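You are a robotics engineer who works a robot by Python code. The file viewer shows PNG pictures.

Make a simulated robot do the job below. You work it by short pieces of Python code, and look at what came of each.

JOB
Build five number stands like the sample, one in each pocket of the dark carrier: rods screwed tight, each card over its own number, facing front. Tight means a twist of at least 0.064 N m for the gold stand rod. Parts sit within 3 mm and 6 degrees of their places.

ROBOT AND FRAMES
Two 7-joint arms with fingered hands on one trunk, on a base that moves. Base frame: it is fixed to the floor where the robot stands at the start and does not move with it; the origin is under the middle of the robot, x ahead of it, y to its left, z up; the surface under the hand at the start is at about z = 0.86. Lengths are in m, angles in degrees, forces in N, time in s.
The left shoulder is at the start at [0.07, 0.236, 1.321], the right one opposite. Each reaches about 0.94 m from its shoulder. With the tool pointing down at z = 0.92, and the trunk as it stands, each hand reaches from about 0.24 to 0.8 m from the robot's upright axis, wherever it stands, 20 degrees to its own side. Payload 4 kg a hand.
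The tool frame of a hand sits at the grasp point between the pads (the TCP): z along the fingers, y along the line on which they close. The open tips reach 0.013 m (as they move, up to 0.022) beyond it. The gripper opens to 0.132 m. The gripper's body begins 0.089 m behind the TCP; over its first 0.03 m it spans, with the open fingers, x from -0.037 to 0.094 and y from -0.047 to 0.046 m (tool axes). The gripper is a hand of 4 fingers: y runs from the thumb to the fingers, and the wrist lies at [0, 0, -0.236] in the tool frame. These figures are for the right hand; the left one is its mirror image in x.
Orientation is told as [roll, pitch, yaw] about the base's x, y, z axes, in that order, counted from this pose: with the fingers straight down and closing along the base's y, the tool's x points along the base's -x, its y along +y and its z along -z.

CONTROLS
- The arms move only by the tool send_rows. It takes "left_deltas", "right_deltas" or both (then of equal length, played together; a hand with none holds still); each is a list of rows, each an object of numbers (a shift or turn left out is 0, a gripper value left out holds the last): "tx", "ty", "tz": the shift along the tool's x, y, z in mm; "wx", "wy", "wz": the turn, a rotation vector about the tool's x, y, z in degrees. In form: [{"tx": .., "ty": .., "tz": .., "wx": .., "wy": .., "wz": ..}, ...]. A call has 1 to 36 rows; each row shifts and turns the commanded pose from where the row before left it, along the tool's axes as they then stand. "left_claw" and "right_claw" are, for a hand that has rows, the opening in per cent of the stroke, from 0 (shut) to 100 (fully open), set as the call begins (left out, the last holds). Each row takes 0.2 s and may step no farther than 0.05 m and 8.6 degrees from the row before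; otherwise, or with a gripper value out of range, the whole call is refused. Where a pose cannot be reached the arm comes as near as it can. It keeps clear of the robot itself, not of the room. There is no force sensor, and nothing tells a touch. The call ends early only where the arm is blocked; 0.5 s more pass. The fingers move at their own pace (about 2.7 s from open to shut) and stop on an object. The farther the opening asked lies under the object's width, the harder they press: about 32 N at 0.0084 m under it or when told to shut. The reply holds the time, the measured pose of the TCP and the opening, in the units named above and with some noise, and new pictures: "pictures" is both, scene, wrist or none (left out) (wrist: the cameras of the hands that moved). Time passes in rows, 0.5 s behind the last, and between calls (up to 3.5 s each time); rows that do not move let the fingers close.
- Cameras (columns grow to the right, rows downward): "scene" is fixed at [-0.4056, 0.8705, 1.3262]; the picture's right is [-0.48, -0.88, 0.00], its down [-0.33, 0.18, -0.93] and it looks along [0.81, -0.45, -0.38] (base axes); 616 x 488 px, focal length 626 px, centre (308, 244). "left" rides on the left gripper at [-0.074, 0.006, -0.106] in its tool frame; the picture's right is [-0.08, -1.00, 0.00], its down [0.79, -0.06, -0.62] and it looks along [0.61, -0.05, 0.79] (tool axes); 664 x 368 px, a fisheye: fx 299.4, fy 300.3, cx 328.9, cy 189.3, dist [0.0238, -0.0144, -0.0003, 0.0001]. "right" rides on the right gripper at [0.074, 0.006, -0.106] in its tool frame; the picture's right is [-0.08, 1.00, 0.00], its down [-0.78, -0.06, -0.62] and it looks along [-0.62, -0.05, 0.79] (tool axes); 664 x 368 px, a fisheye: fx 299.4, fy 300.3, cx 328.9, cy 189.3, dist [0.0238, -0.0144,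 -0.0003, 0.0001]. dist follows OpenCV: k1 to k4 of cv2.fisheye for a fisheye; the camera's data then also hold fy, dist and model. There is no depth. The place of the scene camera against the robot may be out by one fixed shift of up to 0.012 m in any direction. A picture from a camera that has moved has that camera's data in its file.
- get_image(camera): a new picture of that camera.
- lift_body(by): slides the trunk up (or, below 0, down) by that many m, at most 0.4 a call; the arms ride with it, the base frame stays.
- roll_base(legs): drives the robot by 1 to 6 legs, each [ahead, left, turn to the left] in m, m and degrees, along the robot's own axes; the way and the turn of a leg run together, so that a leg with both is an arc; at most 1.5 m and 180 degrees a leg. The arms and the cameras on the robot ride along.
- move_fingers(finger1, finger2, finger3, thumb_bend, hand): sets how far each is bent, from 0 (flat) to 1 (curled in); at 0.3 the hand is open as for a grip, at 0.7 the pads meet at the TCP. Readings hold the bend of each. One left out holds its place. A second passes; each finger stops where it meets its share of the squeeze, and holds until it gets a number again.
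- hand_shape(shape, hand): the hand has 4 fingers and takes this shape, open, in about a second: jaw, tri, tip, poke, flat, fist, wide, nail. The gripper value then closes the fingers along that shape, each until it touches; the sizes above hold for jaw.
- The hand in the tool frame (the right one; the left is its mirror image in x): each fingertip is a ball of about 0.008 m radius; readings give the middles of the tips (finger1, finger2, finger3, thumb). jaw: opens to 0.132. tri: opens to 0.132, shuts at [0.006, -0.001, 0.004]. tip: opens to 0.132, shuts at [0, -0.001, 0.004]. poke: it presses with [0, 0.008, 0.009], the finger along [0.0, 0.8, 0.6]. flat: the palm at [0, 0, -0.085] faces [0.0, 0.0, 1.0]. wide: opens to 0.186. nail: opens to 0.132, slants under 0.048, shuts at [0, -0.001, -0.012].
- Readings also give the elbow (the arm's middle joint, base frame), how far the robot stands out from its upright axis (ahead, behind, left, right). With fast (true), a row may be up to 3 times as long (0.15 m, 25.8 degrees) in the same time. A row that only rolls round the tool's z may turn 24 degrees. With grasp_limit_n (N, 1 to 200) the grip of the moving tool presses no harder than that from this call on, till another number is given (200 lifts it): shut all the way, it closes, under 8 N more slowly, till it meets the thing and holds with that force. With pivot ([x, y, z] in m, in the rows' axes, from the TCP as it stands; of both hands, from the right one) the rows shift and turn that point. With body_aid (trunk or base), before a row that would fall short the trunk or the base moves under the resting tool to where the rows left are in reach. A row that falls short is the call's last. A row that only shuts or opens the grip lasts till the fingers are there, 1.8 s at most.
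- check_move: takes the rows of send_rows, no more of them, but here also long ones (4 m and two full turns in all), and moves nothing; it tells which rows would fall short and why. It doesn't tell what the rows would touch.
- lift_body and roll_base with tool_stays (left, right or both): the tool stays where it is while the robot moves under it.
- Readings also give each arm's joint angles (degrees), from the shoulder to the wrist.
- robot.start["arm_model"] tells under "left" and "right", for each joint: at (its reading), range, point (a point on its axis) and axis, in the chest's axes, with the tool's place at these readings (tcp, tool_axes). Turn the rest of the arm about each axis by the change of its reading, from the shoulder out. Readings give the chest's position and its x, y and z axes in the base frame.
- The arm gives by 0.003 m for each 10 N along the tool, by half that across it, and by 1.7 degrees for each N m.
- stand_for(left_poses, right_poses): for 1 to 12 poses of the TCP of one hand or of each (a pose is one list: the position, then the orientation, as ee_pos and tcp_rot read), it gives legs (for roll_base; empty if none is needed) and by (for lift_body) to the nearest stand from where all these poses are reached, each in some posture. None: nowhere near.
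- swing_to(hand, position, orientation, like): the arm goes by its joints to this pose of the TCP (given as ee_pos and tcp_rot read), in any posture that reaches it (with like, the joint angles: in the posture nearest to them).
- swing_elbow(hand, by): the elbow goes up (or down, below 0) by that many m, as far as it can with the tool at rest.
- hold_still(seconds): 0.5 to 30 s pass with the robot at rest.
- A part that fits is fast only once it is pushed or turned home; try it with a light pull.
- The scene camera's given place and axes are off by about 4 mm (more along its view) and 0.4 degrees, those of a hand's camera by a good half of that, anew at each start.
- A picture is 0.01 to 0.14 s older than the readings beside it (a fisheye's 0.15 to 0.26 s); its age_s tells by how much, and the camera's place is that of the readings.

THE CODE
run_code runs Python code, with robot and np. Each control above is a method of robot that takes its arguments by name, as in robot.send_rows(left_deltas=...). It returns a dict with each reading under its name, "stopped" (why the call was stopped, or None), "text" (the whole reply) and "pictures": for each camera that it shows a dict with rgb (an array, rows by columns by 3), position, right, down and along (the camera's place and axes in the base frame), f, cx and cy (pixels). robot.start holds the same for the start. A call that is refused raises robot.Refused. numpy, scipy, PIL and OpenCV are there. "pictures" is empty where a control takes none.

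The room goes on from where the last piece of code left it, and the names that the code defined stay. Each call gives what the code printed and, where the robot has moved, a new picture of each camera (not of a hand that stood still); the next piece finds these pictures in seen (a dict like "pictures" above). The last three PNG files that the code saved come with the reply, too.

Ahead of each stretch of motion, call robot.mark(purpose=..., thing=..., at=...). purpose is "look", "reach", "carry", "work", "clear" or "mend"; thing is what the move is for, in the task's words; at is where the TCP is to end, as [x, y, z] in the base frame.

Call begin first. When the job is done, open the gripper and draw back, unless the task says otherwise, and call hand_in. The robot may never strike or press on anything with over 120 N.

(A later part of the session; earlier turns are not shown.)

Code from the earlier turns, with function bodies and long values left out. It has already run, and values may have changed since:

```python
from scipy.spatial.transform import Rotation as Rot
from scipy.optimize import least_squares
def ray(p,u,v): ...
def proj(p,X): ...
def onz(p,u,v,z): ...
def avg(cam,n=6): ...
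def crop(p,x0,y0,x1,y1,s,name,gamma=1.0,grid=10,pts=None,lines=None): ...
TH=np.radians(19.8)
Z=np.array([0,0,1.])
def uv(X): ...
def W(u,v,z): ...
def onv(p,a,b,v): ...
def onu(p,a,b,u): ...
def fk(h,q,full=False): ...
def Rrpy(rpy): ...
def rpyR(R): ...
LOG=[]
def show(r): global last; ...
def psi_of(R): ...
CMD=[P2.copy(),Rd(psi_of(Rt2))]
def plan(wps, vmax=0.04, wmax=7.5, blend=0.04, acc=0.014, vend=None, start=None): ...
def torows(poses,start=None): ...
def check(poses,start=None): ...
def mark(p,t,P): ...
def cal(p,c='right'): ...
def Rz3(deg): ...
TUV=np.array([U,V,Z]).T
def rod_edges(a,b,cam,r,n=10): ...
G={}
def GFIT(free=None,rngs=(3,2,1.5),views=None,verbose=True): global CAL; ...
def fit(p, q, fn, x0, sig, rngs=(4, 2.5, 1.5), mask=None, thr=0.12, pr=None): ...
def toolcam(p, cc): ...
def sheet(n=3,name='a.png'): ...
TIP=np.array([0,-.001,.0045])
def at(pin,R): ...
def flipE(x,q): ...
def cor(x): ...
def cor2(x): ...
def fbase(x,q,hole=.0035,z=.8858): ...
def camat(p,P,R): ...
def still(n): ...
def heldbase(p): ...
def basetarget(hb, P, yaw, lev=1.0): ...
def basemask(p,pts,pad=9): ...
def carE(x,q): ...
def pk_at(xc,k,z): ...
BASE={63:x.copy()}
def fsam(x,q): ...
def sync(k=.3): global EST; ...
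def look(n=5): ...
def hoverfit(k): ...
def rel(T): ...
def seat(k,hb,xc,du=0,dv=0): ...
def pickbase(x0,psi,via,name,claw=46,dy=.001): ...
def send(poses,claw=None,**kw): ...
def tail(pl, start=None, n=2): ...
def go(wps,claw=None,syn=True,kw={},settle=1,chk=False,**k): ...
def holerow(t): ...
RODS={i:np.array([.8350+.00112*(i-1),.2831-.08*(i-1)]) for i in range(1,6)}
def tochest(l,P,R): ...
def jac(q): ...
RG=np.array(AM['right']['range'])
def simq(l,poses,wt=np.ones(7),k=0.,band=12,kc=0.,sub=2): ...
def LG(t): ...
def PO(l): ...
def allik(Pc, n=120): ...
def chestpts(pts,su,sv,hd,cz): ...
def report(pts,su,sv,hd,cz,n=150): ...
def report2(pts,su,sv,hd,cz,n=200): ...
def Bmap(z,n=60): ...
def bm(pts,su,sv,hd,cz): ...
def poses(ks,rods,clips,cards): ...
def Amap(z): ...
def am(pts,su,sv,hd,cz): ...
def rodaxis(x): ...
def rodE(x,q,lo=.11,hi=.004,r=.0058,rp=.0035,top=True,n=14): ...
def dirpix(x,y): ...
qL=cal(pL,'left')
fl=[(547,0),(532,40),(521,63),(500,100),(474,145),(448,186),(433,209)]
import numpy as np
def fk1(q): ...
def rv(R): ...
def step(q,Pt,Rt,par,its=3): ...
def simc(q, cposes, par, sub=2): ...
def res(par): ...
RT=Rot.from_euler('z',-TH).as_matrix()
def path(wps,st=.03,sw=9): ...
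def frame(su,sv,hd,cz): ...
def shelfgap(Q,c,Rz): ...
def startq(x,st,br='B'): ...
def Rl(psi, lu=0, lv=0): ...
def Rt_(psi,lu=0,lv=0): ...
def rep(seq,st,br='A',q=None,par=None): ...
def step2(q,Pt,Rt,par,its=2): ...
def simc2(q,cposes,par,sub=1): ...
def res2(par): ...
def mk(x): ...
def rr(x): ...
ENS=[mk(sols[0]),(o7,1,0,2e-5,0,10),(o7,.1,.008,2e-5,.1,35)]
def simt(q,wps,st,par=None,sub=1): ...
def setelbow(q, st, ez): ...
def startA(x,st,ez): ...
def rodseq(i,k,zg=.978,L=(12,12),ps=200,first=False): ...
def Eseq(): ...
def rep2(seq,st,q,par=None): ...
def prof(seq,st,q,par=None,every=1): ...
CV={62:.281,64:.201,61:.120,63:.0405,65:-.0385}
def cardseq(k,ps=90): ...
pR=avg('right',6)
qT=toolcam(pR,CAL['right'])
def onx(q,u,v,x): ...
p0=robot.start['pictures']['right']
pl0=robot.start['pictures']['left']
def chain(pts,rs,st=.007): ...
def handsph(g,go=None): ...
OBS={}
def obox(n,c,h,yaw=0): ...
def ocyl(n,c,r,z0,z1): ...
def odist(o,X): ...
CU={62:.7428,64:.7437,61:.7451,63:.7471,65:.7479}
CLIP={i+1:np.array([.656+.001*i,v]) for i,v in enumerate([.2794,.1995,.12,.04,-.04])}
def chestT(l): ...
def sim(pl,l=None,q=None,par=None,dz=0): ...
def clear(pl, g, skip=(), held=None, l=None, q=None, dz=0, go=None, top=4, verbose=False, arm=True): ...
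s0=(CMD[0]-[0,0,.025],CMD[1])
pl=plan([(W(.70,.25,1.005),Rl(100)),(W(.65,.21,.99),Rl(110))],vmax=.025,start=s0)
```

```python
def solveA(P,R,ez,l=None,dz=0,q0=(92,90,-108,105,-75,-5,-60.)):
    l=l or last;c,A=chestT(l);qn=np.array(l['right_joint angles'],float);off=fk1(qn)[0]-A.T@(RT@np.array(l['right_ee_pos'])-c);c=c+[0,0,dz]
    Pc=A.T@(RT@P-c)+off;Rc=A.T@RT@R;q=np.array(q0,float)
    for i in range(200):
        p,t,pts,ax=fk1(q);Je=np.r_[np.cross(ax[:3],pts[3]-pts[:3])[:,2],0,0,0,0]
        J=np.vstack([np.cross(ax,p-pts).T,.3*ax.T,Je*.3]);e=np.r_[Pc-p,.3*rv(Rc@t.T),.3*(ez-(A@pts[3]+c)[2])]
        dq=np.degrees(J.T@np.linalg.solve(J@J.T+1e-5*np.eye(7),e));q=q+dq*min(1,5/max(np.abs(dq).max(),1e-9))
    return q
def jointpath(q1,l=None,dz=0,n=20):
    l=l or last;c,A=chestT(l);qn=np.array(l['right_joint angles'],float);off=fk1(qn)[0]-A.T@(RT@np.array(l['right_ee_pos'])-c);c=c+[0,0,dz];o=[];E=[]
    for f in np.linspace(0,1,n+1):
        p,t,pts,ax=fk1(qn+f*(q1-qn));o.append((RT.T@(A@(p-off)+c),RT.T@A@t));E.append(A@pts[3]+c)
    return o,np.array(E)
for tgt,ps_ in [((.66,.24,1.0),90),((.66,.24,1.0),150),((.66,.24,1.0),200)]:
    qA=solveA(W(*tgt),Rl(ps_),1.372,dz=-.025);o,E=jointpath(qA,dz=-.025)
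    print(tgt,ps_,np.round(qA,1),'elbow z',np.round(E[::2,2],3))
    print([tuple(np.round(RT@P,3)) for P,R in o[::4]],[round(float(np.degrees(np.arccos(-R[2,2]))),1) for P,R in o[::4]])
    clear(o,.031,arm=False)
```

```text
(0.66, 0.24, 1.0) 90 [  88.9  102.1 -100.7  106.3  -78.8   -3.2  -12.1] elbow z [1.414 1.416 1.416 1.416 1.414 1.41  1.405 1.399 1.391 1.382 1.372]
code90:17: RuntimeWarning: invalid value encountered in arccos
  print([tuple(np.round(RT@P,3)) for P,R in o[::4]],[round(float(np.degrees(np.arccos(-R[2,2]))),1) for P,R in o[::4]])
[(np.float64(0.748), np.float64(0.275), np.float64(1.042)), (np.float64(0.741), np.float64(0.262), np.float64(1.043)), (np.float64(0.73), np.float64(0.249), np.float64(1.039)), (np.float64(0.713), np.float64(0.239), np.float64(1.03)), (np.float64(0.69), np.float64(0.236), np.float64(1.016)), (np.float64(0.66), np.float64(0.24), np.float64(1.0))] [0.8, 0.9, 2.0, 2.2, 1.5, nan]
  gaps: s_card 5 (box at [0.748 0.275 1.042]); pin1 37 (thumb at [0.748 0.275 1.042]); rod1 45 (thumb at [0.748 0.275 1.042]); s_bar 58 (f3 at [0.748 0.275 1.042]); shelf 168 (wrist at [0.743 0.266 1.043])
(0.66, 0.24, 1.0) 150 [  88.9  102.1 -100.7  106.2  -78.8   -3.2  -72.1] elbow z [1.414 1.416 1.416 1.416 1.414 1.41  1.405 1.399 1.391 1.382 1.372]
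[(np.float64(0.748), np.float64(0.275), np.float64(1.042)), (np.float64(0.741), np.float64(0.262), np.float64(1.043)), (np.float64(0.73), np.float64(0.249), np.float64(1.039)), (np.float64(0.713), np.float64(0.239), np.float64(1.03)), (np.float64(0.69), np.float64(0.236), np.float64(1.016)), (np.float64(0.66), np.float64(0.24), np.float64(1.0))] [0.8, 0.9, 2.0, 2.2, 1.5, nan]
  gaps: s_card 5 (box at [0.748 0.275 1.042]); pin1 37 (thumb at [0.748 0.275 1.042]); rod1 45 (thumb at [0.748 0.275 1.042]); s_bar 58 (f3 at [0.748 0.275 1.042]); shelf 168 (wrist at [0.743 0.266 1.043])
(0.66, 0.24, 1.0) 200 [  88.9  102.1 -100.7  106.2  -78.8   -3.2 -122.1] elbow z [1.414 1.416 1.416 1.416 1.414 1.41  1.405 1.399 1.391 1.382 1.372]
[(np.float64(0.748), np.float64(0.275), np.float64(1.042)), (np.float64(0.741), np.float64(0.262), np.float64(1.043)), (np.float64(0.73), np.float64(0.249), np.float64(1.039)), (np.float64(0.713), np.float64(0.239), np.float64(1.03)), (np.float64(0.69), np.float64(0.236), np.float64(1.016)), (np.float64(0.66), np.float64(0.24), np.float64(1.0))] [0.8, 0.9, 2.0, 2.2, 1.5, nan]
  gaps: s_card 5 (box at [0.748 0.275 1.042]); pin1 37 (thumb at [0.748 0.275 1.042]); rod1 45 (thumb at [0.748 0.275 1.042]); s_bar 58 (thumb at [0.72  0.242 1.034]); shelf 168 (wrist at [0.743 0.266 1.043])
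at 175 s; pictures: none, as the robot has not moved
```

```python
Pt,Rt=W(.66,.24,.998),Rl(200)
mark('mend','bring the elbow down, clear of the wall shelf',Pt)
r=robot.lift_body(by=-0.025);show(r);print('elbow',uv(np.array(r['right_elbow'])))
assert not r['stopped']
qA=solveA(Pt,Rt,1.372);o,E=jointpath(qA);print(np.round(qA,1),E[:,2].max());clear(o,.031,arm=False)
assert E[:,2].max()<1.425
print(rpyR(Rt),np.abs(Rrpy(rpyR(Rt))-Rt).max())
r=robot.swing_to(hand='right',position=[float(x) for x in Pt],orientation=[float(x) for x in rpyR(Rt)],like=[float(x) for x in qA]);show(r);print('elbow',uv(np.array(r['right_elbow'])));print(r['text'])
CMD[0],CMD[1]=Pt.copy(),Rt.copy()
```

```text
t 175.9 stop None uvz [0.7477 0.2742 1.042 ] rpy [ 0.8 -0.3 89.8] gap 0.0308 q [6.3, 97.5, -20.1, 84.0, -77.1, 9.6, -22.6] chest 1.3771
elbow [0.5963 0.0393 1.414 ]
[  87.8  101.8 -100.   106.1  -78.3   -3.1 -122. ] 1.4154237108982537
  gaps: s_card 6 (box at [0.748 0.274 1.042]); pin1 38 (thumb at [0.748 0.274 1.042]); rod1 45 (thumb at [0.748 0.274 1.042]); card64 57 (f1 at [0.676 0.237 1.006]); shelf 168 (wrist at [0.745 0.268 1.043])
[   0.     0.  -140.2] 1.1102230246251565e-16
t 179.4 stop None uvz [0.6599 0.2404 0.9974] rpy [   0.2    0.  -160. ] gap 0.0308 q [80.1, 101.7, -93.6, 106.4, -76.7, -1.9, -121.5] chest 1.3747
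elbow [ 0.5759 -0.0216  1.3813]
clock: 179.4
left_ee_pos: [-0.2927, 0.4451, 1.3217]
left_tcp_rot: [-61.3, 9.3, 105.9]
left_finger_gap: 0.132
left_shape: jaw
left_bend: [0.3, 0.3, 0.3, 0.3]
left_fingertips: [[-0.0231, 0.0733, 0.0048], [-0.0002, 0.0736, 0.0051], [0.023, 0.074, 0.0042], [0.0003, -0.0754, 0.0042]]
left_joint angles: [58.3, 110.1, -46.5, 132.3, -29.4, 57.6, -93.3]
left_elbow: [-0.5985, 0.0658, 1.4466]
right_ee_pos: [0.5395, 0.4497, 0.9974]
right_tcp_rot: [0.2, 0.0, -140.2]
right_finger_gap: 0.0308
right_shape: jaw
right_bend: [0.61, 0.6, 0.61, 0.61]
right_fingertips: [[0.0234, 0.0242, 0.0049], [0.0001, 0.0236, 0.0052], [-0.0237, 0.0233, 0.0052], [0.0003, -0.0249, 0.004]]
right_joint angles: [80.1, 101.7, -93.6, 106.4, -76.7, -1.9, -121.5]
right_elbow: [0.5492, 0.1748, 1.3813]
trunk travel left (down, up): [-0.857, 0.083]
robot x, y, heading: [-0.0316, 0.1039, 93.9]
stands out: [0.44, 0.288, 0.646, 0.679]
chest position: [-0.0266, 0.1079, 1.3747]
chest axes: [[-0.0666, 0.9978, -0.0013], [-0.9978, -0.0666, 0.0004], [0.0003, 0.0013, 1.0]]
at 179 s; pictures: scene, right, left
```

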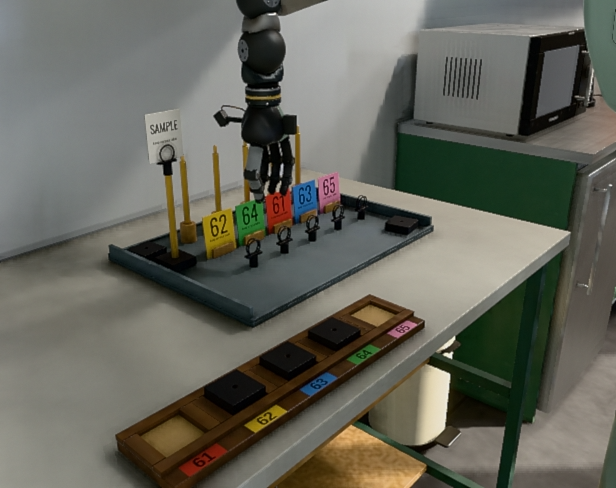

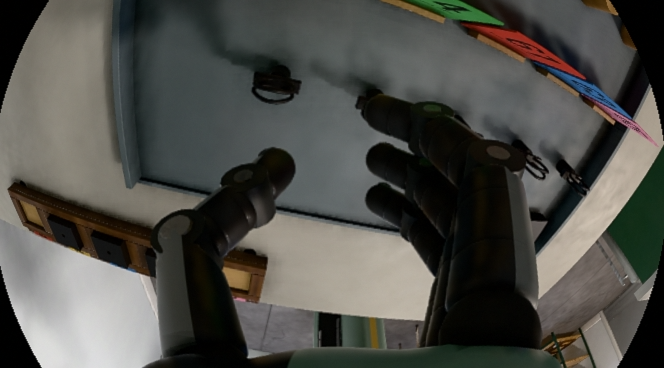

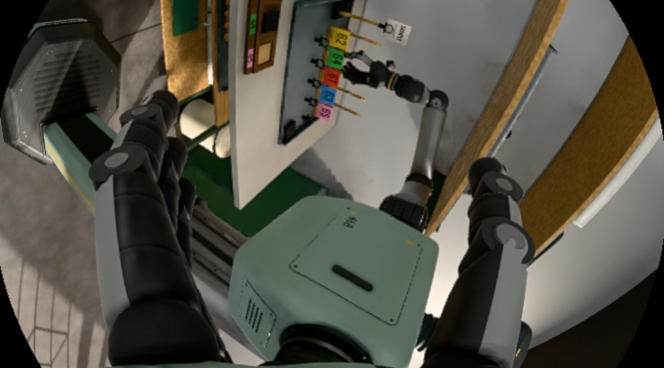

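```python
pC,qC=look(10)
crop(pC,240,50,320,115,12,'clip1.png',gamma=.45)
crop(pC,490,120,610,210,8,'clip45.png',gamma=.45)
S8=avg('scene',10)
crop(S8,235,215,335,275,10,'clips_scene.png',gamma=.5)
```

```text
at 179 s; pictures: clip1.png, clip45.png, clips_scene.png
```

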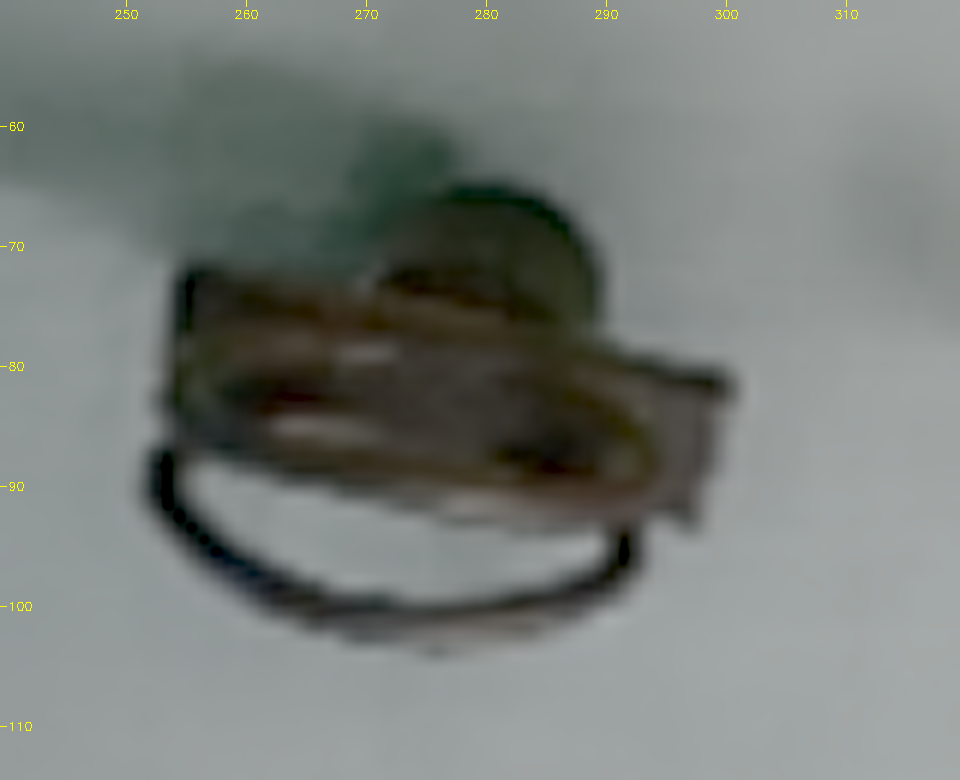

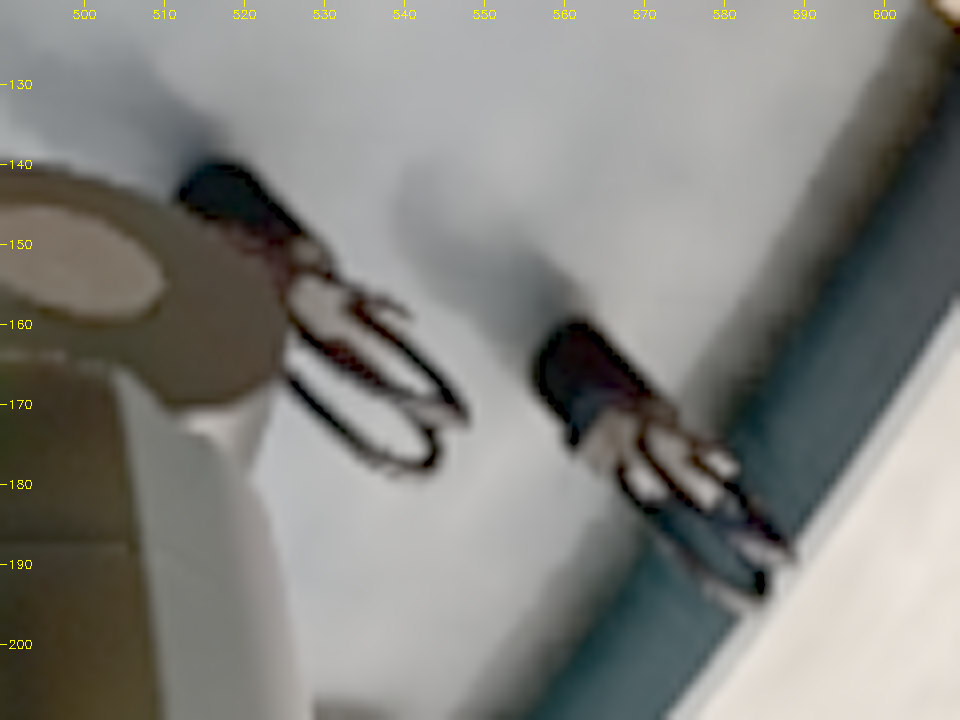

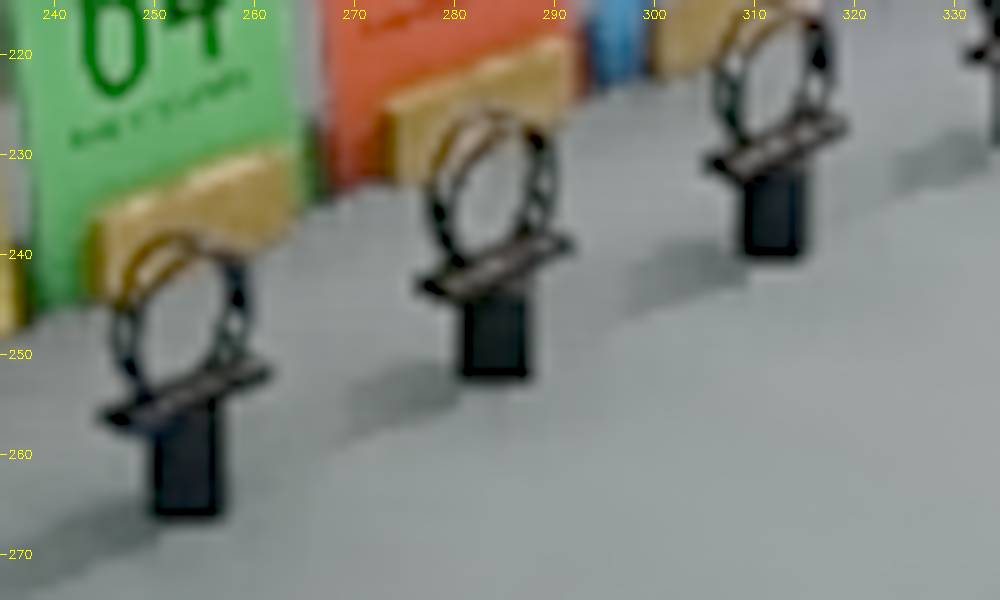

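```python
def moved(l,su,sv,hd,cz=None):
    # readings as they would be after a rigid base move; also the leg for roll_base
    x,y,h=l['robot x, y, heading'];h2=hd+np.degrees(TH);R2=Rz3(h2);R1=Rz3(h);dR=R2@R1.T
    c=np.array(l['chest position']);off=R1.T@(c-[x,y,0]);ax2=W(su,sv,0)-R2@(off*[1,1,0]+[.066,-.238,0])
    f=lambda X:dR@(np.array(X)-[x,y,0])+ax2+[0,0,0 if cz is None else cz-c[2]]
    m=dict(l);m['robot x, y, heading']=[ax2[0],ax2[1],h2];m['chest position']=f(c);m['chest axes']=np.array(l['chest axes'])@dR.T
    for s in('right','left'):
        m[s+'_ee_pos']=f(l[s+'_ee_pos']);m[s+'_tcp_rot']=rpyR(dR@Rrpy(l[s+'_tcp_rot']));m[s+'_elbow']=f(l[s+'_elbow'])
    # an arc: way and turn run together
    d=R1.T@(ax2-[x,y,0]);m['d']=[d[0],d[1],h2-h];return m
def pose(l): return (np.array(l['right_ee_pos']),Rrpy(l['right_tcp_rot']))
def wp(L): return [(W(*x[:3]),Rl(*x[3:])) for x in L]
for st in [(.25,.19,48),(.27,.17,48),(.27,.2,42)]:
    m=moved(last,*st);print(st,'axis',uv(np.r_[m['robot x, y, heading'][:2],0]),'tcp',uv(m['right_ee_pos']),'left',uv(m['left_ee_pos']),m['d'])
    pl=plan(wp([(.70,.27,.985,99),(.83,.27,.985,99),(.8316,.384,.93,99),(.8316,.384,.883,99)]),start=pose(m),blend=.02)
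    clear(pl,.057,skip=('rod1','pin1','E','trayfloor','table'),l=m,top=6)
```

```text
(0.25, 0.19, 48) axis [0.0226 0.301  0.    ] tcp [0.6684 0.1315 0.9974] left [0.0859 0.726  1.3217] [np.float64(0.18988357454178653), np.float64(0.03625356491361261), np.float64(-26.10000000000001)]
  model0: err 0 margin 4 (j5) elbow z 1.291..1.381 end [0.577 0.28  1.291] [  76   36 -113   25  -65   22  -55] dq 13
  model1: err 0 margin 5 (j5) elbow z 1.284..1.379 end [0.572 0.289 1.284] [  75   35 -109   20  -67   20  -60] dq 14
  gaps: s_base -5 (f3 at [0.832 0.384 0.883]); s_rod 1 (f3 at [0.831 0.358 0.942]); s_card 3 (box at [0.757 0.27  0.985]); traywallL 5 (f3 at [0.832 0.384 0.883]); s_clip 13 (palm at [0.831 0.351 0.945]); s_bar 16 (palm at [0.831 0.338 0.952]); shelf 66 (arm at [0.679 0.179 0.993])
(0.27, 0.17, 48) axis [0.0426 0.281  0.    ] tcp [0.6884 0.1115 0.9974] left [0.1059 0.706  1.3217] [np.float64(0.17612793272465097), np.float64(0.011539554348779724), np.float64(-26.10000000000001)]
  model0: err 0 margin 4 (j5) elbow z 1.297..1.381 end [0.603 0.242 1.297] [  76   40 -106   35  -67   13  -52] dq 12
  model1: err 0 margin 5 (j5) elbow z 1.291..1.379 end [0.601 0.244 1.291] [ 74  39 -99  32 -69   9 -55] dq 13
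  gaps: s_base -5 (f3 at [0.832 0.384 0.883]); s_rod 1 (f3 at [0.831 0.358 0.942]); s_card 3 (box at [0.757 0.27  0.985]); traywallL 5 (f3 at [0.832 0.384 0.883]); s_clip 13 (palm at [0.831 0.351 0.945]); s_bar 16 (palm at [0.831 0.338 0.952]); shelf 59 (arm at [0.691 0.151 0.994])
(0.27, 0.2, 42) axis [0.0555 0.3342 0.    ] tcp [0.68   0.0981 0.9974] left [0.1629 0.7502 1.3217] [np.float64(0.23077424459880314), np.float64(0.013745205167300253), np.float64(-32.10000000000001)]
  model0: err 0 margin 4 (j5) elbow z 1.302..1.381 end [0.609 0.236 1.302] [  77   40 -105   42  -66   10  -52] dq 12
  model1: err 0 margin 5 (j5) elbow z 1.293..1.379 end [0.608 0.236 1.293] [ 74  40 -98  40 -69   6 -55] dq 13
  gaps: s_base -5 (f3 at [0.832 0.384 0.883]); s_rod 1 (f3 at [0.831 0.357 0.943]); s_card 3 (box at [0.762 0.27  0.985]); traywallL 5 (f3 at [0.832 0.384 0.883]); s_clip 13 (palm at [0.831 0.35  0.946]); s_bar 16 (palm at [0.831 0.336 0.953]); shelf 68 (arm at [0.688 0.163 0.993])
at 179 s; pictures: none, as the robot has not moved
```

```python
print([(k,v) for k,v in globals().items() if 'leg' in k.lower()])
for l in LOG[:5]: print(l['clock'],l['robot x, y, heading'],l['text'][-200:].replace('\n',' | '))
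# left arm: resting posture, hanging at the side
cL,AL=np.array(last['chest position']),np.array(last['chest axes']).T
q0L=np.array(last['left_joint angles'])
for qh in [(5,14,-10,35,0,-25,-90),(10,15,-20,40,-10,-30,-90),(10,15,0,40,0,30,-90)]:
    qh=np.array(qh,float);P_,T_=fk('left',qh);print(qh,np.round(P_,3),np.round(T_[:,2],2))
    print('   ',[tuple(np.round(fk('left',q0L+f*(qh-q0L))[0],2).tolist()) for f in np.linspace(0,1,6)])
```

```text
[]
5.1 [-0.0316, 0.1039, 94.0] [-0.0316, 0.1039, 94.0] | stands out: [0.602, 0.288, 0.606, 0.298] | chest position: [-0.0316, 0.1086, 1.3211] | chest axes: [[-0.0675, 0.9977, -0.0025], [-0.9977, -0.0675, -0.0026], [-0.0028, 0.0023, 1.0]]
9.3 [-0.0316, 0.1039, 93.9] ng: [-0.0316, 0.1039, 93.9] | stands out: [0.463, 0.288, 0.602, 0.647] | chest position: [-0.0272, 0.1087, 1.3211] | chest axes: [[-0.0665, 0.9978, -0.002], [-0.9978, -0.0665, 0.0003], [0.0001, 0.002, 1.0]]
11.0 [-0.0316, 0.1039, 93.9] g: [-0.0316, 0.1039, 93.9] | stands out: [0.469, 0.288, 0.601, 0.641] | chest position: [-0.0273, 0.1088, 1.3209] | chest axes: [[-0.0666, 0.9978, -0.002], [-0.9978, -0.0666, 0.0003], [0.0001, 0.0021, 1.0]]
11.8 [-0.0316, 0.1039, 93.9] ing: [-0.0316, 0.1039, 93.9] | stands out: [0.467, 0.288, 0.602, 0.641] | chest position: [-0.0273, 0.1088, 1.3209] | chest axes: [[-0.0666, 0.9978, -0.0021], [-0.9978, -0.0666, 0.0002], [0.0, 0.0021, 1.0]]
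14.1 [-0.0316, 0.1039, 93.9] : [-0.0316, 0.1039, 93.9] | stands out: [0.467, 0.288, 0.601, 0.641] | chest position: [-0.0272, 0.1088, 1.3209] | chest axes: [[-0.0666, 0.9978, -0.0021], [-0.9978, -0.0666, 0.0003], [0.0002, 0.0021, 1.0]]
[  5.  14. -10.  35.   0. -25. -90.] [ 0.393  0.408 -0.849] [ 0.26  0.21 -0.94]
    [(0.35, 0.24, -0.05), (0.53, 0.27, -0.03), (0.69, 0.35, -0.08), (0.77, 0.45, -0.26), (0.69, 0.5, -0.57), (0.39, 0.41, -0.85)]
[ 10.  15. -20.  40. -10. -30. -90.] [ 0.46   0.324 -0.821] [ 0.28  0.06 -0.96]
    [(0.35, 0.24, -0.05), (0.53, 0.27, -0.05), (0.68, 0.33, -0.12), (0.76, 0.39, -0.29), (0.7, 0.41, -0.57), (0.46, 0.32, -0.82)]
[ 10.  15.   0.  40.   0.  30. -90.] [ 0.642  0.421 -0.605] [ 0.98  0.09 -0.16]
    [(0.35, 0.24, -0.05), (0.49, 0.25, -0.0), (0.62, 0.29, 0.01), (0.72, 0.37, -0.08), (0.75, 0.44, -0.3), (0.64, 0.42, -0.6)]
at 179 s; pictures: none, as the robot has not moved
```

```python
import linecache
def arcleg(m):
    a,l,t=m['d'];h=np.radians(t)/2;s=np.sinc(h/np.pi);d=Rz3(-t/2)@[a,l,0]/s;return [float(d[0]),float(d[1]),float(t)]
m=moved(last,.27,.175,48);leg=arcleg(m);print(leg,m['robot x, y, heading'])
mark('reach','stand rod',m['right_ee_pos'])
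r=robot.roll_base(legs=[leg]);show(r);print(r['robot x, y, heading'],'elbow',uv(np.array(r['right_elbow'])))
c,A=chestT(r);print('shoulder',c+A@[.066,-.238,0])
CMD[0],CMD[1]=[x.copy() for x in pose(r)];sync(1);print(uv(CMD[0]),psi_of(CMD[1]))
```

```text
[0.17485663714006933, 0.05389645951625445, -26.10000000000001] [np.float64(-0.056785914098309465), np.float64(0.2835396072447908), np.float64(67.8)]
t 181.7 stop None uvz [0.6869 0.1169 0.9984] rpy [  0.2   0.  173.8] gap 0.0308 q [80.0, 101.7, -93.6, 106.4, -76.7, -1.9, -121.4] chest 1.3747
[-0.0502, 0.279, 67.9] elbow [ 0.5006 -0.0852  1.3782]
shoulder [0.2699 0.1744 1.3745]
[0.6868 0.1165 0.998 ] 173.79201862079105
at 182 s; pictures: scene, right, left
```

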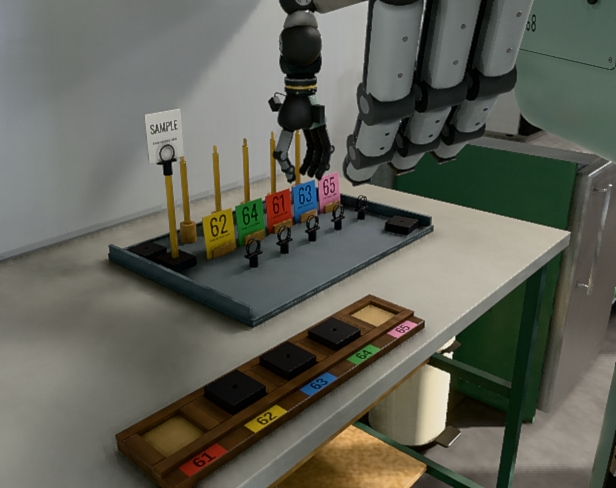

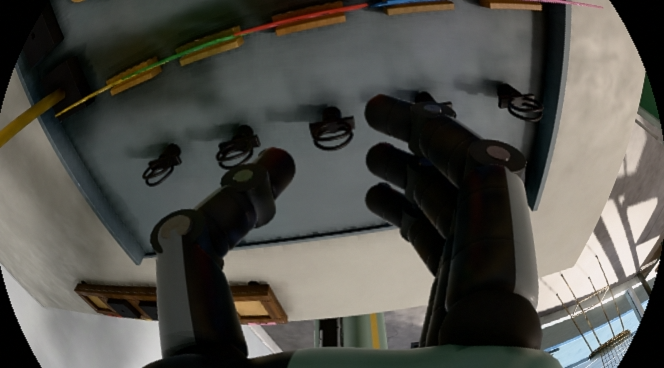

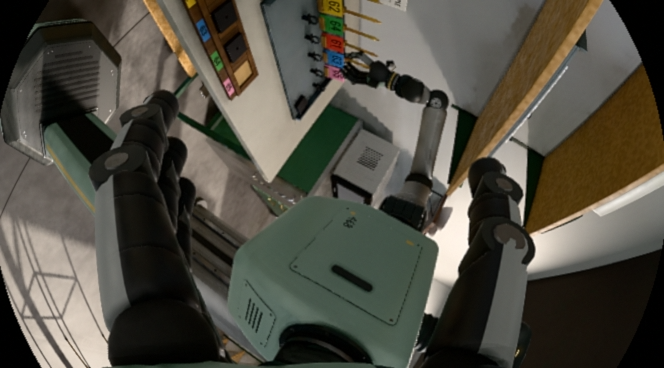

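```python
pC2,qC2=look(10)
pL2=avg('left',8);qL2=cal(pL2,'left');print(uv(np.array(qL2['position'])))
crop(pL2,400,0,620,240,5,'shelf2.png',gamma=.7)
```

```text
[0.061  0.8273 1.3553]
at 182 s; pictures: shelf2.png
```

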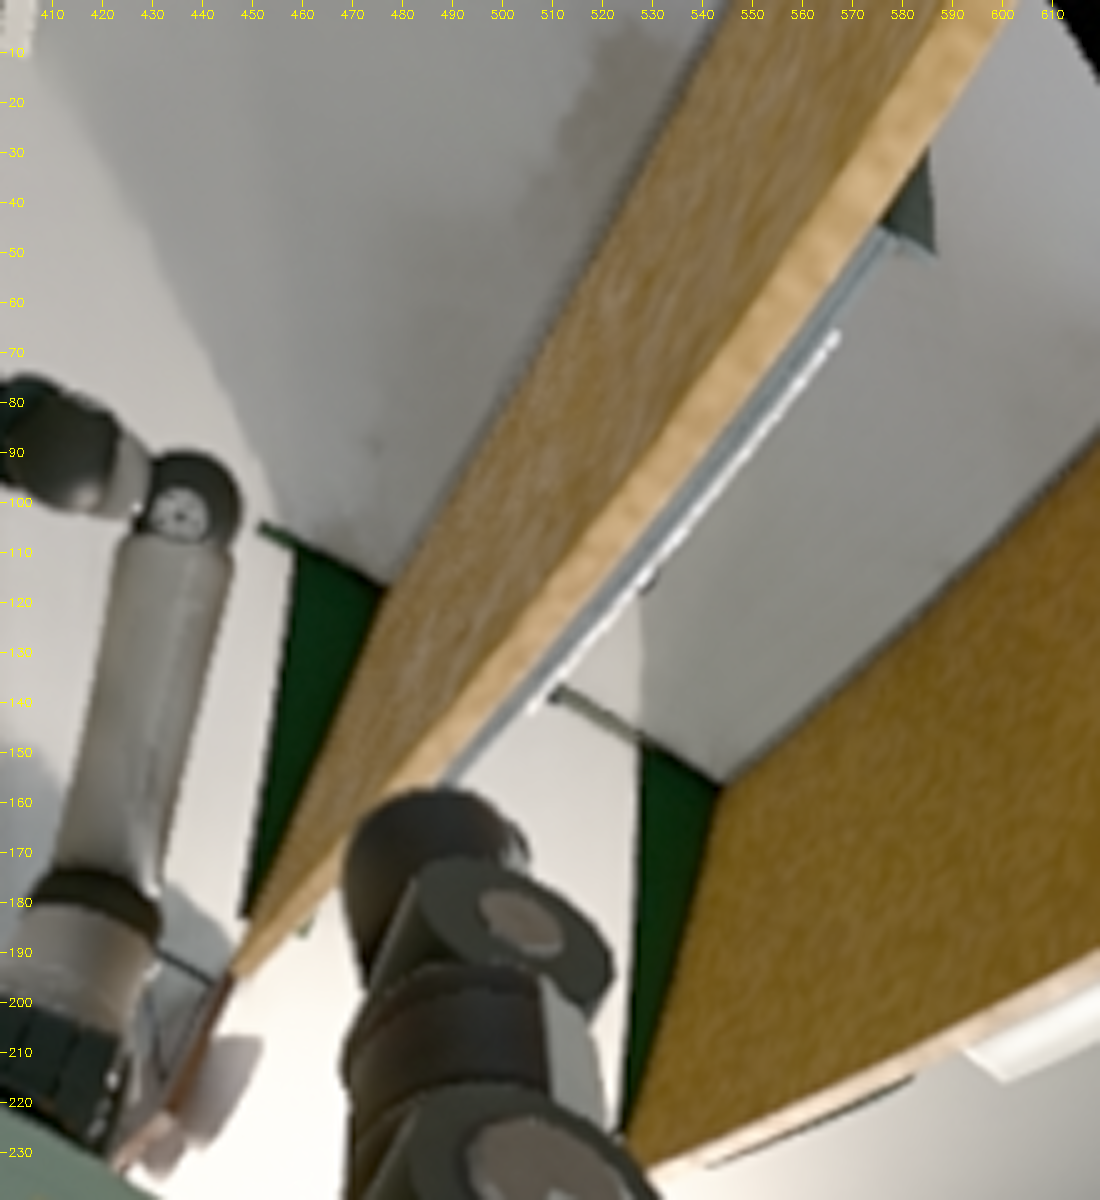

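```python
fl2=[(589,0),(570,33),(547,67),(520,104),(495,134),(476,158),(448,189)]
def fe(x):
    o=[]
    for q_,L in((qL,fl),(qL2,fl2)):
        for p_ in L:
            X=uv(onu(q_,*p_,x[0]));o.append(X[2]-x[1])
    return np.array(o)
s=least_squares(fe,[.56,1.49]);print('front lower edge',s.x,np.round(1000*s.fun))
for p_ in [(545,2),(520,47),(500,81),(478,116)]: print('back',[np.round(uv(onu(qL2,*p_,u_)),3) for u_ in(1.0,1.04)])
vb=uv(onu(qL2,477,117,1.03))[1];print('bracket v',vb,[np.round(uv(onv(qL2,*p_,vb)),3) for p_ in[(477,117),(458,109),(452,105),(448,183)]],'corner',np.round(uv(onu(qL2,445.5,194,s.x[0])),3))
```

```text
front lower edge [0.584  1.4936] [-0.  5.  5.  1. -1. -4. -4.  2.  3.  3.  2. -2. -2. -8.]
back [array([1.   , 0.437, 1.495]), array([1.04 , 0.42 , 1.501])]
back [array([1.   , 0.237, 1.492]), array([1.04 , 0.211, 1.498])]
back [array([1.   , 0.053, 1.49 ]), array([1.04 , 0.02 , 1.496])]
back [array([ 1.   , -0.186,  1.488]), array([ 1.04 , -0.229,  1.494])]
bracket v -0.2273534532967046 [array([ 1.03 , -0.227,  1.491]), array([ 1.018, -0.227,  1.396]), array([ 1.023, -0.227,  1.363]), array([ 0.649, -0.227,  1.486])] corner [ 0.584 -0.194  1.491]
at 182 s; pictures: none, as the robot has not moved
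```

```python
obox('shelf',(.81,.45,1.501),(.24,.68,.012));obox('bracket',(.9,-.215,1.45),(.15,.015,.05))
ZG=.978
pl=tail(plan(wp([(.76,.1235,.984,180),(.8368,.1235,ZG,180)]),vmax=.024,acc=.008),n=2)
Q=clear([tuple(CMD)]+pl,.031,skip=('trayfloor',),top=5);check(pl)
PL=np.array(last['left_ee_pos']);RL=Rrpy(last['left_tcp_rot']);Ac=np.array(last['chest axes']).T
n=len(pl);f=np.arange(1,n+1)/n;f=f*f*(3-2*f);lp=[(PL+x*(Ac@[-.15,.12,0]),RL) for x in f]
print(robot.check_move(left_deltas=torows(lp,(PL,RL)))['text'],uv(lp[-1][0]))
```

```text
  model0: err 0 margin 7 (j5) elbow z 1.353..1.379 end [0.581 0.017 1.353] [  78   79  -91   61  -77    4 -150] dq 7
  model1: err 0 margin 7 (j5) elbow z 1.355..1.379 end [0.581 0.017 1.355] [  80   80  -94   62  -76    5 -149] dq 7
  gaps: rod3 9 (f2 at [0.837 0.124 0.978]); rod2 10 (thumb at [0.836 0.124 0.978]); pin2 12 (thumb at [0.836 0.124 0.978]); rod4 16 (f2 at [0.837 0.124 0.978]); pin4 18 (f2 at [0.837 0.124 0.978]); shelf 70 (arm at [0.739 0.121 0.988])
12 rows: every row is in reach
right fingertips at the last pose, as now bent (base frame): [[0.777, 0.384, 0.973], [0.755, 0.376, 0.973], [0.733, 0.369, 0.973], [0.738, 0.422, 0.974]]
every row is in reach
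left fingertips at the last pose, as now bent (base frame): [[-0.337, 0.628, 1.251], [-0.341, 0.606, 1.255], [-0.345, 0.583, 1.258], [-0.268, 0.614, 1.385]] [-0.083   0.6808  1.3201]
at 182 s; pictures: scene
```

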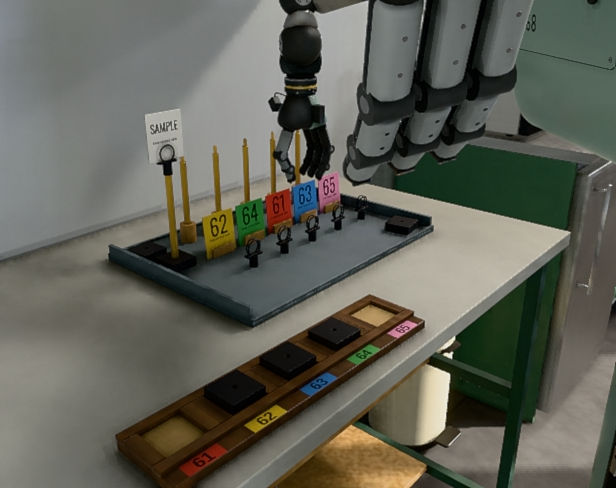

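```python
def elb(): return uv(np.array(last['right_elbow']))
mark('reach','stand rod',pl[-1][0])
r=send(pl,22,left_deltas=torows(lp,(PL,RL)));print('elbow',elb())
p1,q1_=look(6)
crop(p1,220,30,440,368,3,'rod3.png',gamma=.7)
```

```text
t 184.6 stop None uvz [0.8387 0.1221 0.9779] rpy [  0.2   0.  179.8] gap 0.0291 q [78.1, 79.4, -91.7, 61.4, -77.2, 4.2, -149.4] chest 1.3739
  meas [0.8378 0.1221 0.9773] psi 179.65 meas-cmd mm [ 1.  -1.4 -0.7] deg(tool) [-0.3  -0.03  0.35]
  rows 12 dt 2.9
elbow [0.5792 0.0216 1.354 ]
at 185 s; pictures: scene, right, left, rod3.png
```

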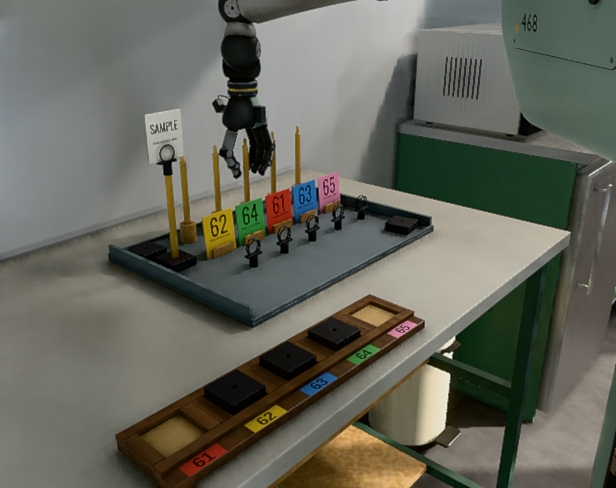

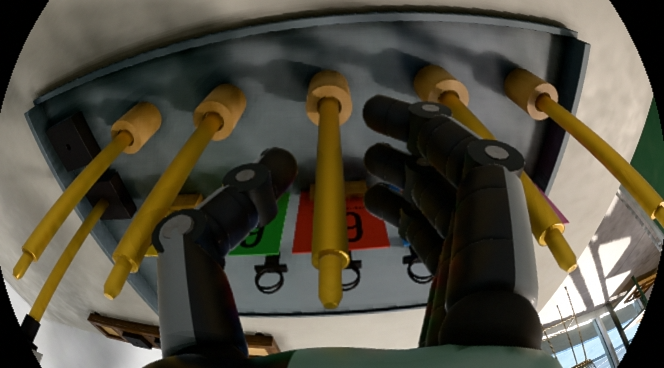

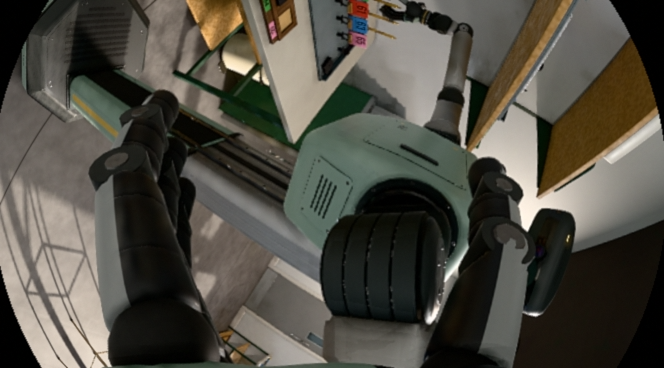

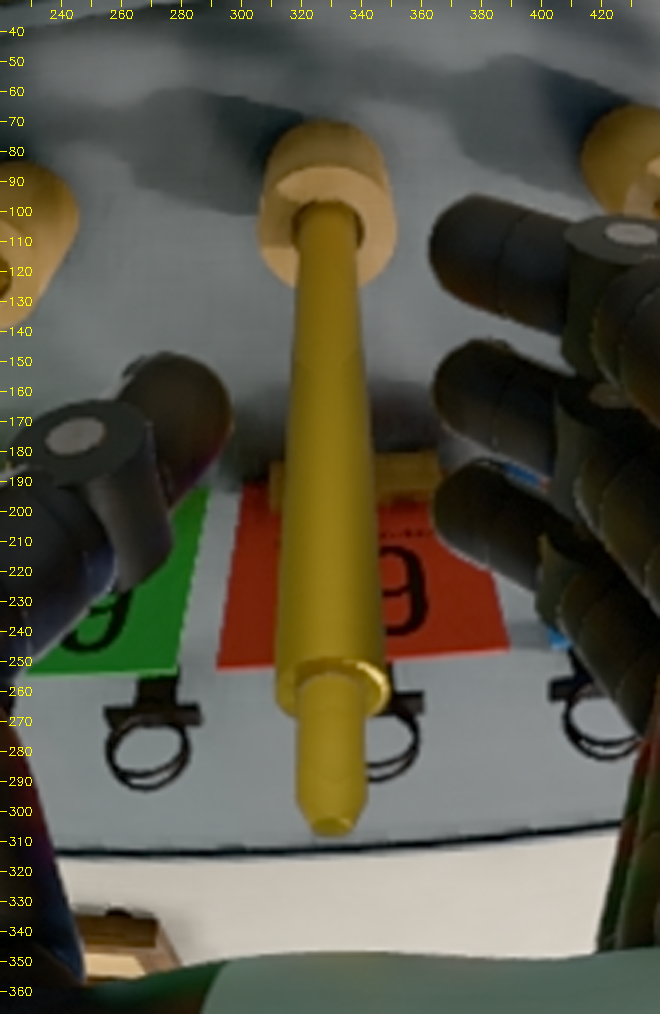

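```python
S9=avg('scene',8);qS=cal(S9,'scene')
def ring(c,d,r,cam,a0,a1,n):
    # circle about axis d; angle 0 = the side toward the camera
    a=cam-c;a=a-d*(a@d);a/=np.linalg.norm(a);b=np.cross(d,a);t=np.radians(np.linspace(a0,a1,n))[:,None]
    return np.c_[c+r*(np.cos(t)*a+np.sin(t)*b),-np.sin(t)*a+np.cos(t)*b]
RD=dict(r=.0057,rp=.0035,lp=.013,lt=.017,rt=.002)
def rodtop(T,d,cam,g=RD,lo=.10,n=14,hand=True):
    E=[rod_edges(T-d*lo,T-d*.003,cam,g['r'],n),rod_edges(T+d*.005,T+d*(g['lp']-.001),cam,g['rp'],3)]
    if hand: E+=[ring(T+d*g['lt'],d,g['rt'],cam,140,220,3),ring(T,d,g['r'],cam,100,120,2),ring(T,d,g['r'],cam,-120,-100,2),ring(T,d,g['r'],cam,-50,50,5)]
    else: E+=[ring(T+d*g['lt'],d,g['rt'],cam,150,210,2)]
    return np.vstack(E)
def allrods(x,q):
    g=dict(r=x[11],rp=x[12],lp=.013,lt=x[13],rt=.002);E=[];cam=np.array(q['position']);hand=q.get('model')=='fisheye'
    for i in range(5):
        T=W(x[2*i],x[2*i+1],x[10])
        if hand: E+=[rodtop(T,Z,cam,g),ring(W(x[2*i],x[2*i+1],x[14]),Z,x[15],cam,-140,140,14)]
        elif i in(0,1,4): E+=[rodtop(T,Z,cam,g,lo=.07,hand=False)]
    return np.vstack(E)
x0=np.r_[np.concatenate([RODS[i] for i in range(1,6)]),1.026,.0057,.0035,.017,.905,.014]
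x,sd=fit([p1,S9],[q1_,qS],allrods,x0,[.003]*10+[.002,.0005,.0005,.002,.003,.002],rngs=(4,3,2,1.5),pr='rods')
E=allrods(x,q1_);crop(p1,0,40,664,330,2,'rodsfit.png',gamma=.7,pts=proj(q1_,E[:,:3]),grid=20)
crop(p1,290,225,370,320,10,'rodtip.png',gamma=.8,pts=proj(q1_,E[:,:3]))
print('TCP',uv(EST[0]),'pinch',uv(EST[0]+EST[1]@[0,0,.0045]))
```

```text
rods [ 0.8369  0.2797  0.8379  0.2013  0.839   0.1228  0.8399  0.0446  0.8393 -0.0383  1.0278  0.0058  0.0034  0.0155  0.9084  0.0147] sd [0.0001 0.0002 0.0001 0.0001 0.0001 0.     0.0002 0.0002 0.0001 0.0002 0.0001 0.     0.     0.0001 0.0003 0.0001] [(209, 0.16), (106, 0.2)]
TCP [0.8383 0.1221 0.9776] pinch [0.8383 0.1221 0.9731]
at 185 s; pictures: rodsfit.png, rodtip.png
```

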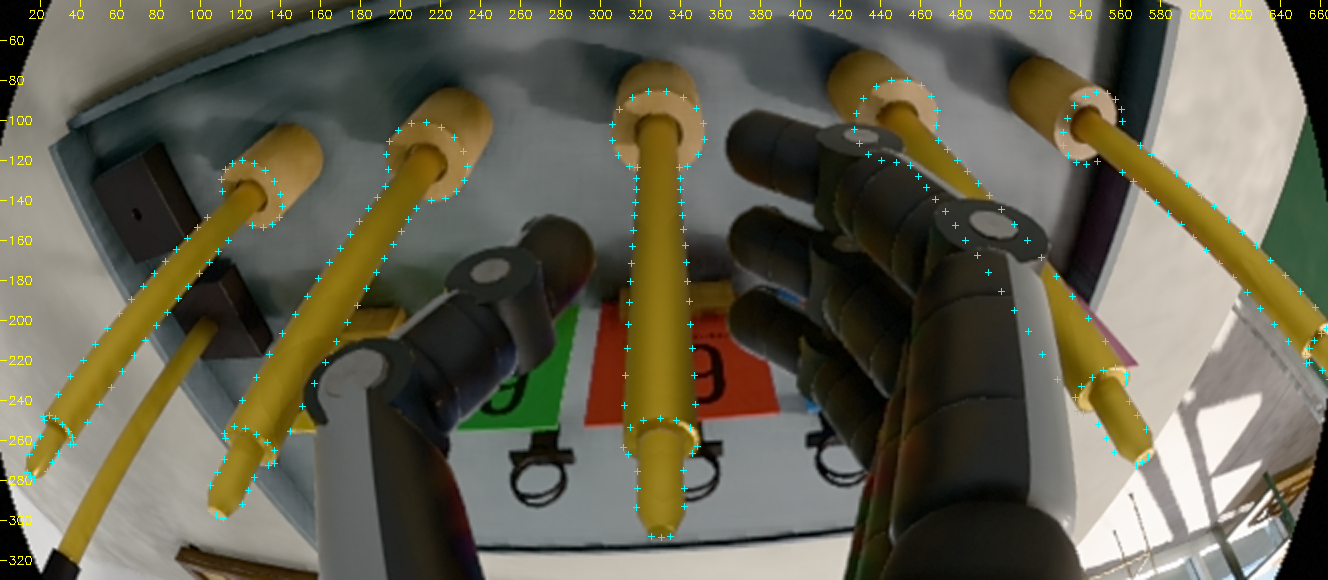

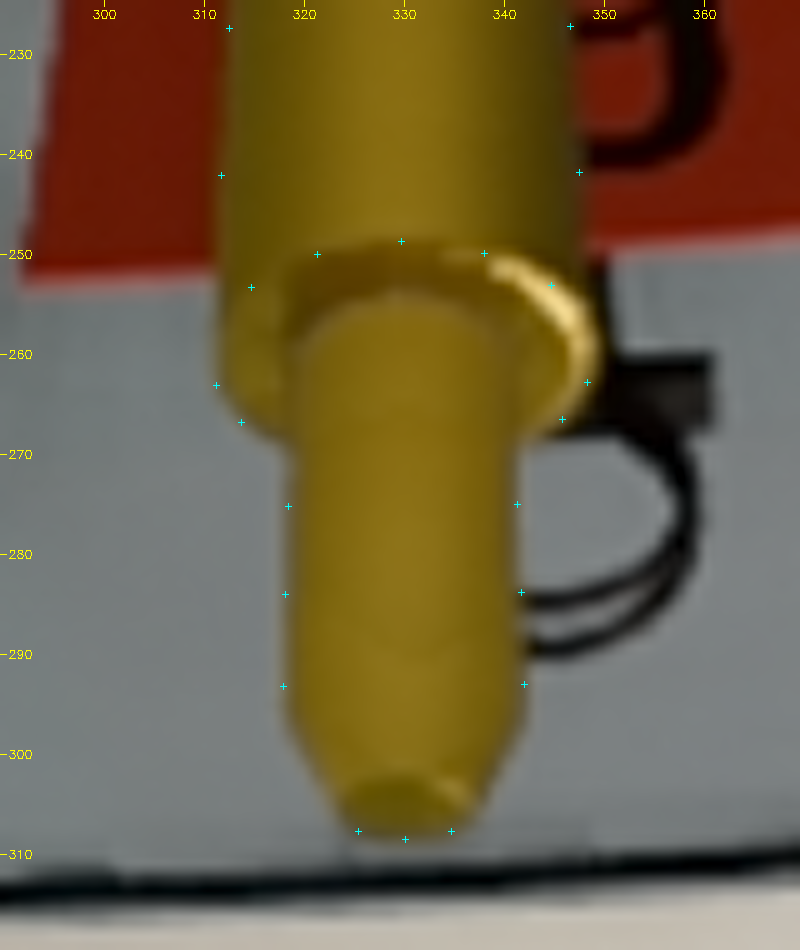

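```python
def rowrods(x,q,which=range(5)):
    g=dict(r=x[4],rp=x[5],lp=.013,lt=x[6],rt=.0017);E=[];cam=np.array(q['position']);hand=q.get('model')=='fisheye';a=np.radians(x[2])
    d=TUV@np.array([x[9]/1000,x[10]/1000,1]);
    for i in which:
        s=(i-2)*x[11];T=W(x[0]+s*np.sin(a),x[1]-s*np.cos(a),x[3])
        if hand:
            Ei=[rodtop(T,d,cam,g),ring(T-d*(x[3]-x[7]),d,x[8],cam,-140,140,14)]
            if i==3: Ei=[Ei[0][28:],Ei[1]]
            E+=Ei
        elif i in(0,1,4): E+=[rodtop(T,d,cam,g,lo=.07,hand=False)]
    return np.vstack(E)
x0=[.837,.123,.8,1.026,.0059,.0035,.016,.906,.015,0,0,.08]
for u0,z0 in[(.837,1.026),(.839,1.028)]:
    x0[0]=u0;x0[3]=z0
    x,sd=fit(p1,q1_,rowrods,x0,[.005,.005,1,.005,.0005,.0005,.002,.005,.002,8,8,1e-6],rngs=(4,3,2,1.5,1.5),pr='row')
    T,d=rodaxis([x[0],x[1],x[3],x[9],x[10]]);a=EST[1].T@(T-EST[0]);dd=EST[1].T@d;print('rod in tool at pinch',np.round(1000*(a+dd*(.0045-a[2])/dd[2]),1),'shoulder z',round(1000*a[2],1))
xrow=x
E=rowrods(x,q1_);crop(p1,0,40,664,330,2,'rodsfit.png',gamma=.7,pts=proj(q1_,E[:,:3]),grid=20)
x2,sd=fit(S9,qS,rowrods,x,[.002,.002,.3,.005,1e-6,1e-6,1e-6,1e-6,1e-6,8,8,1e-6],pr='scene only')
```

```text
row [ 0.8378  0.1228  0.7777  1.0269  0.0059  0.0034  0.016   0.9047  0.015   3.5148 -1.51    0.08  ] sd [0.     0.     0.0117 0.0001 0.     0.     0.0001 0.0001 0.     0.6046 0.4958 0.    ] [(221, 0.13)]
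rod in tool at pinch [-0.7 -0.8  4.5] shoulder z -49.3
row [ 0.8378  0.1228  0.7777  1.0269  0.0059  0.0034  0.016   0.9047  0.015   3.5174 -1.5108  0.08  ] sd [0.     0.     0.0117 0.0001 0.     0.     0.0001 0.0001 0.     0.6046 0.4958 0.    ] [(221, 0.13)]
rod in tool at pinch [-0.7 -0.8  4.5] shoulder z -49.3
scene only [ 0.8377  0.1207  0.7951  1.0275  0.0059  0.0034  0.016   0.9047  0.015   2.5961 -0.504   0.08  ] sd [0.0016 0.0015 0.1162 0.0007 0.     0.     0.     0.     0.     6.3709 5.6767 0.    ] [(106, 0.16)]
at 185 s; pictures: rodsfit.png
```

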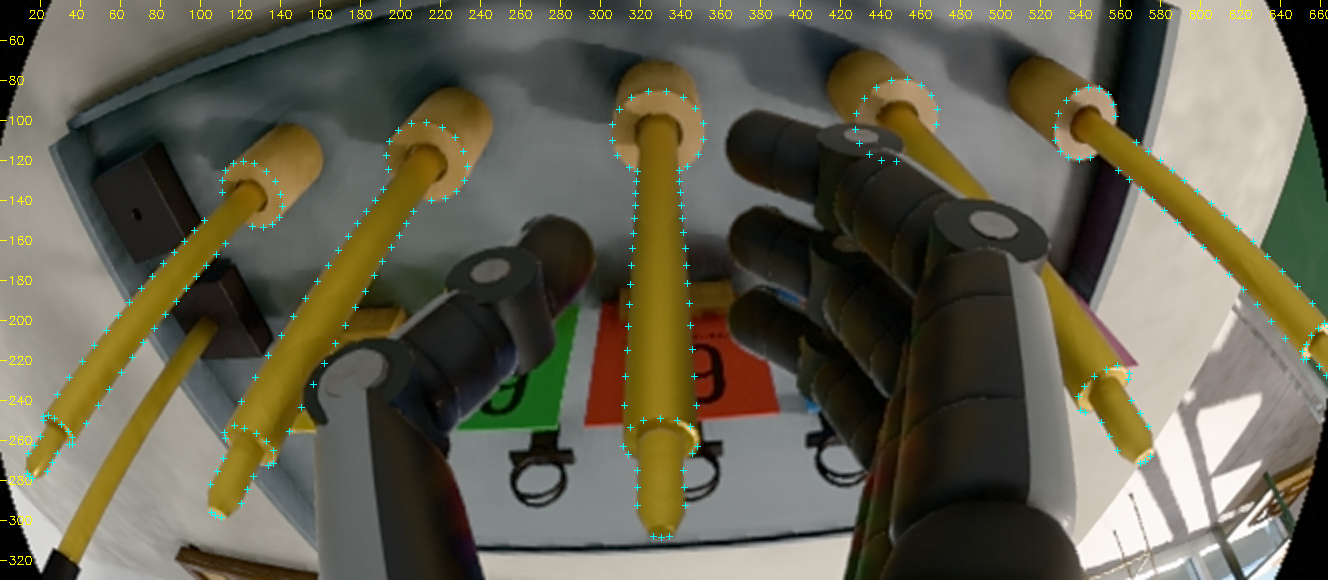

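```python
RD=dict(r=.0059,rp=.0034,lp=.013,lt=.016,rt=.0017)
for i in RODS: RODS[i]=np.array([.8373+.0011*(i-3),.1228-.08*(i-3)])
for i in RODS: ocyl(f'rod{i}',RODS[i],.006,.9,1.027);ocyl(f'pin{i}',RODS[i],.0036,1.02,1.044);ocyl(f'hold{i}',RODS[i],.015,.869,.905)
mark('reach','stand rod',CMD[0])
Pn=CMD[0]+EST[1]@[-.0007,-.0006,0]
r=send([(Pn,CMD[1].copy())]*4,0)
print(r['right_fingertips'],r['right_bend'])
p2,q2_=look(5)
crop(p2,220,30,440,368,3,'rod3.png',gamma=.7)
```

```text
t 186.7 stop None uvz [0.8368 0.1228 0.9775] rpy [  0.5   0.1 179.8] gap 0.002 q [78.0, 79.4, -91.7, 61.7, -77.1, 4.0, -149.0] chest 1.3739
  meas [0.8365 0.1236 0.9759] psi 179.7 meas-cmd mm [-0.1 -0.  -2. ] deg(tool) [-0.39  0.06  0.22]
  rows 4 dt 2.1
[[0.0237, -0.008, -0.003], [-0.0002, 0.0167, 0.0056], [-0.0234, -0.0073, -0.0021], [-0.0008, -0.0058, 0.0011]] [0.78, 0.64, 0.78, 0.71]
at 187 s; pictures: scene, right, rod3.png
```

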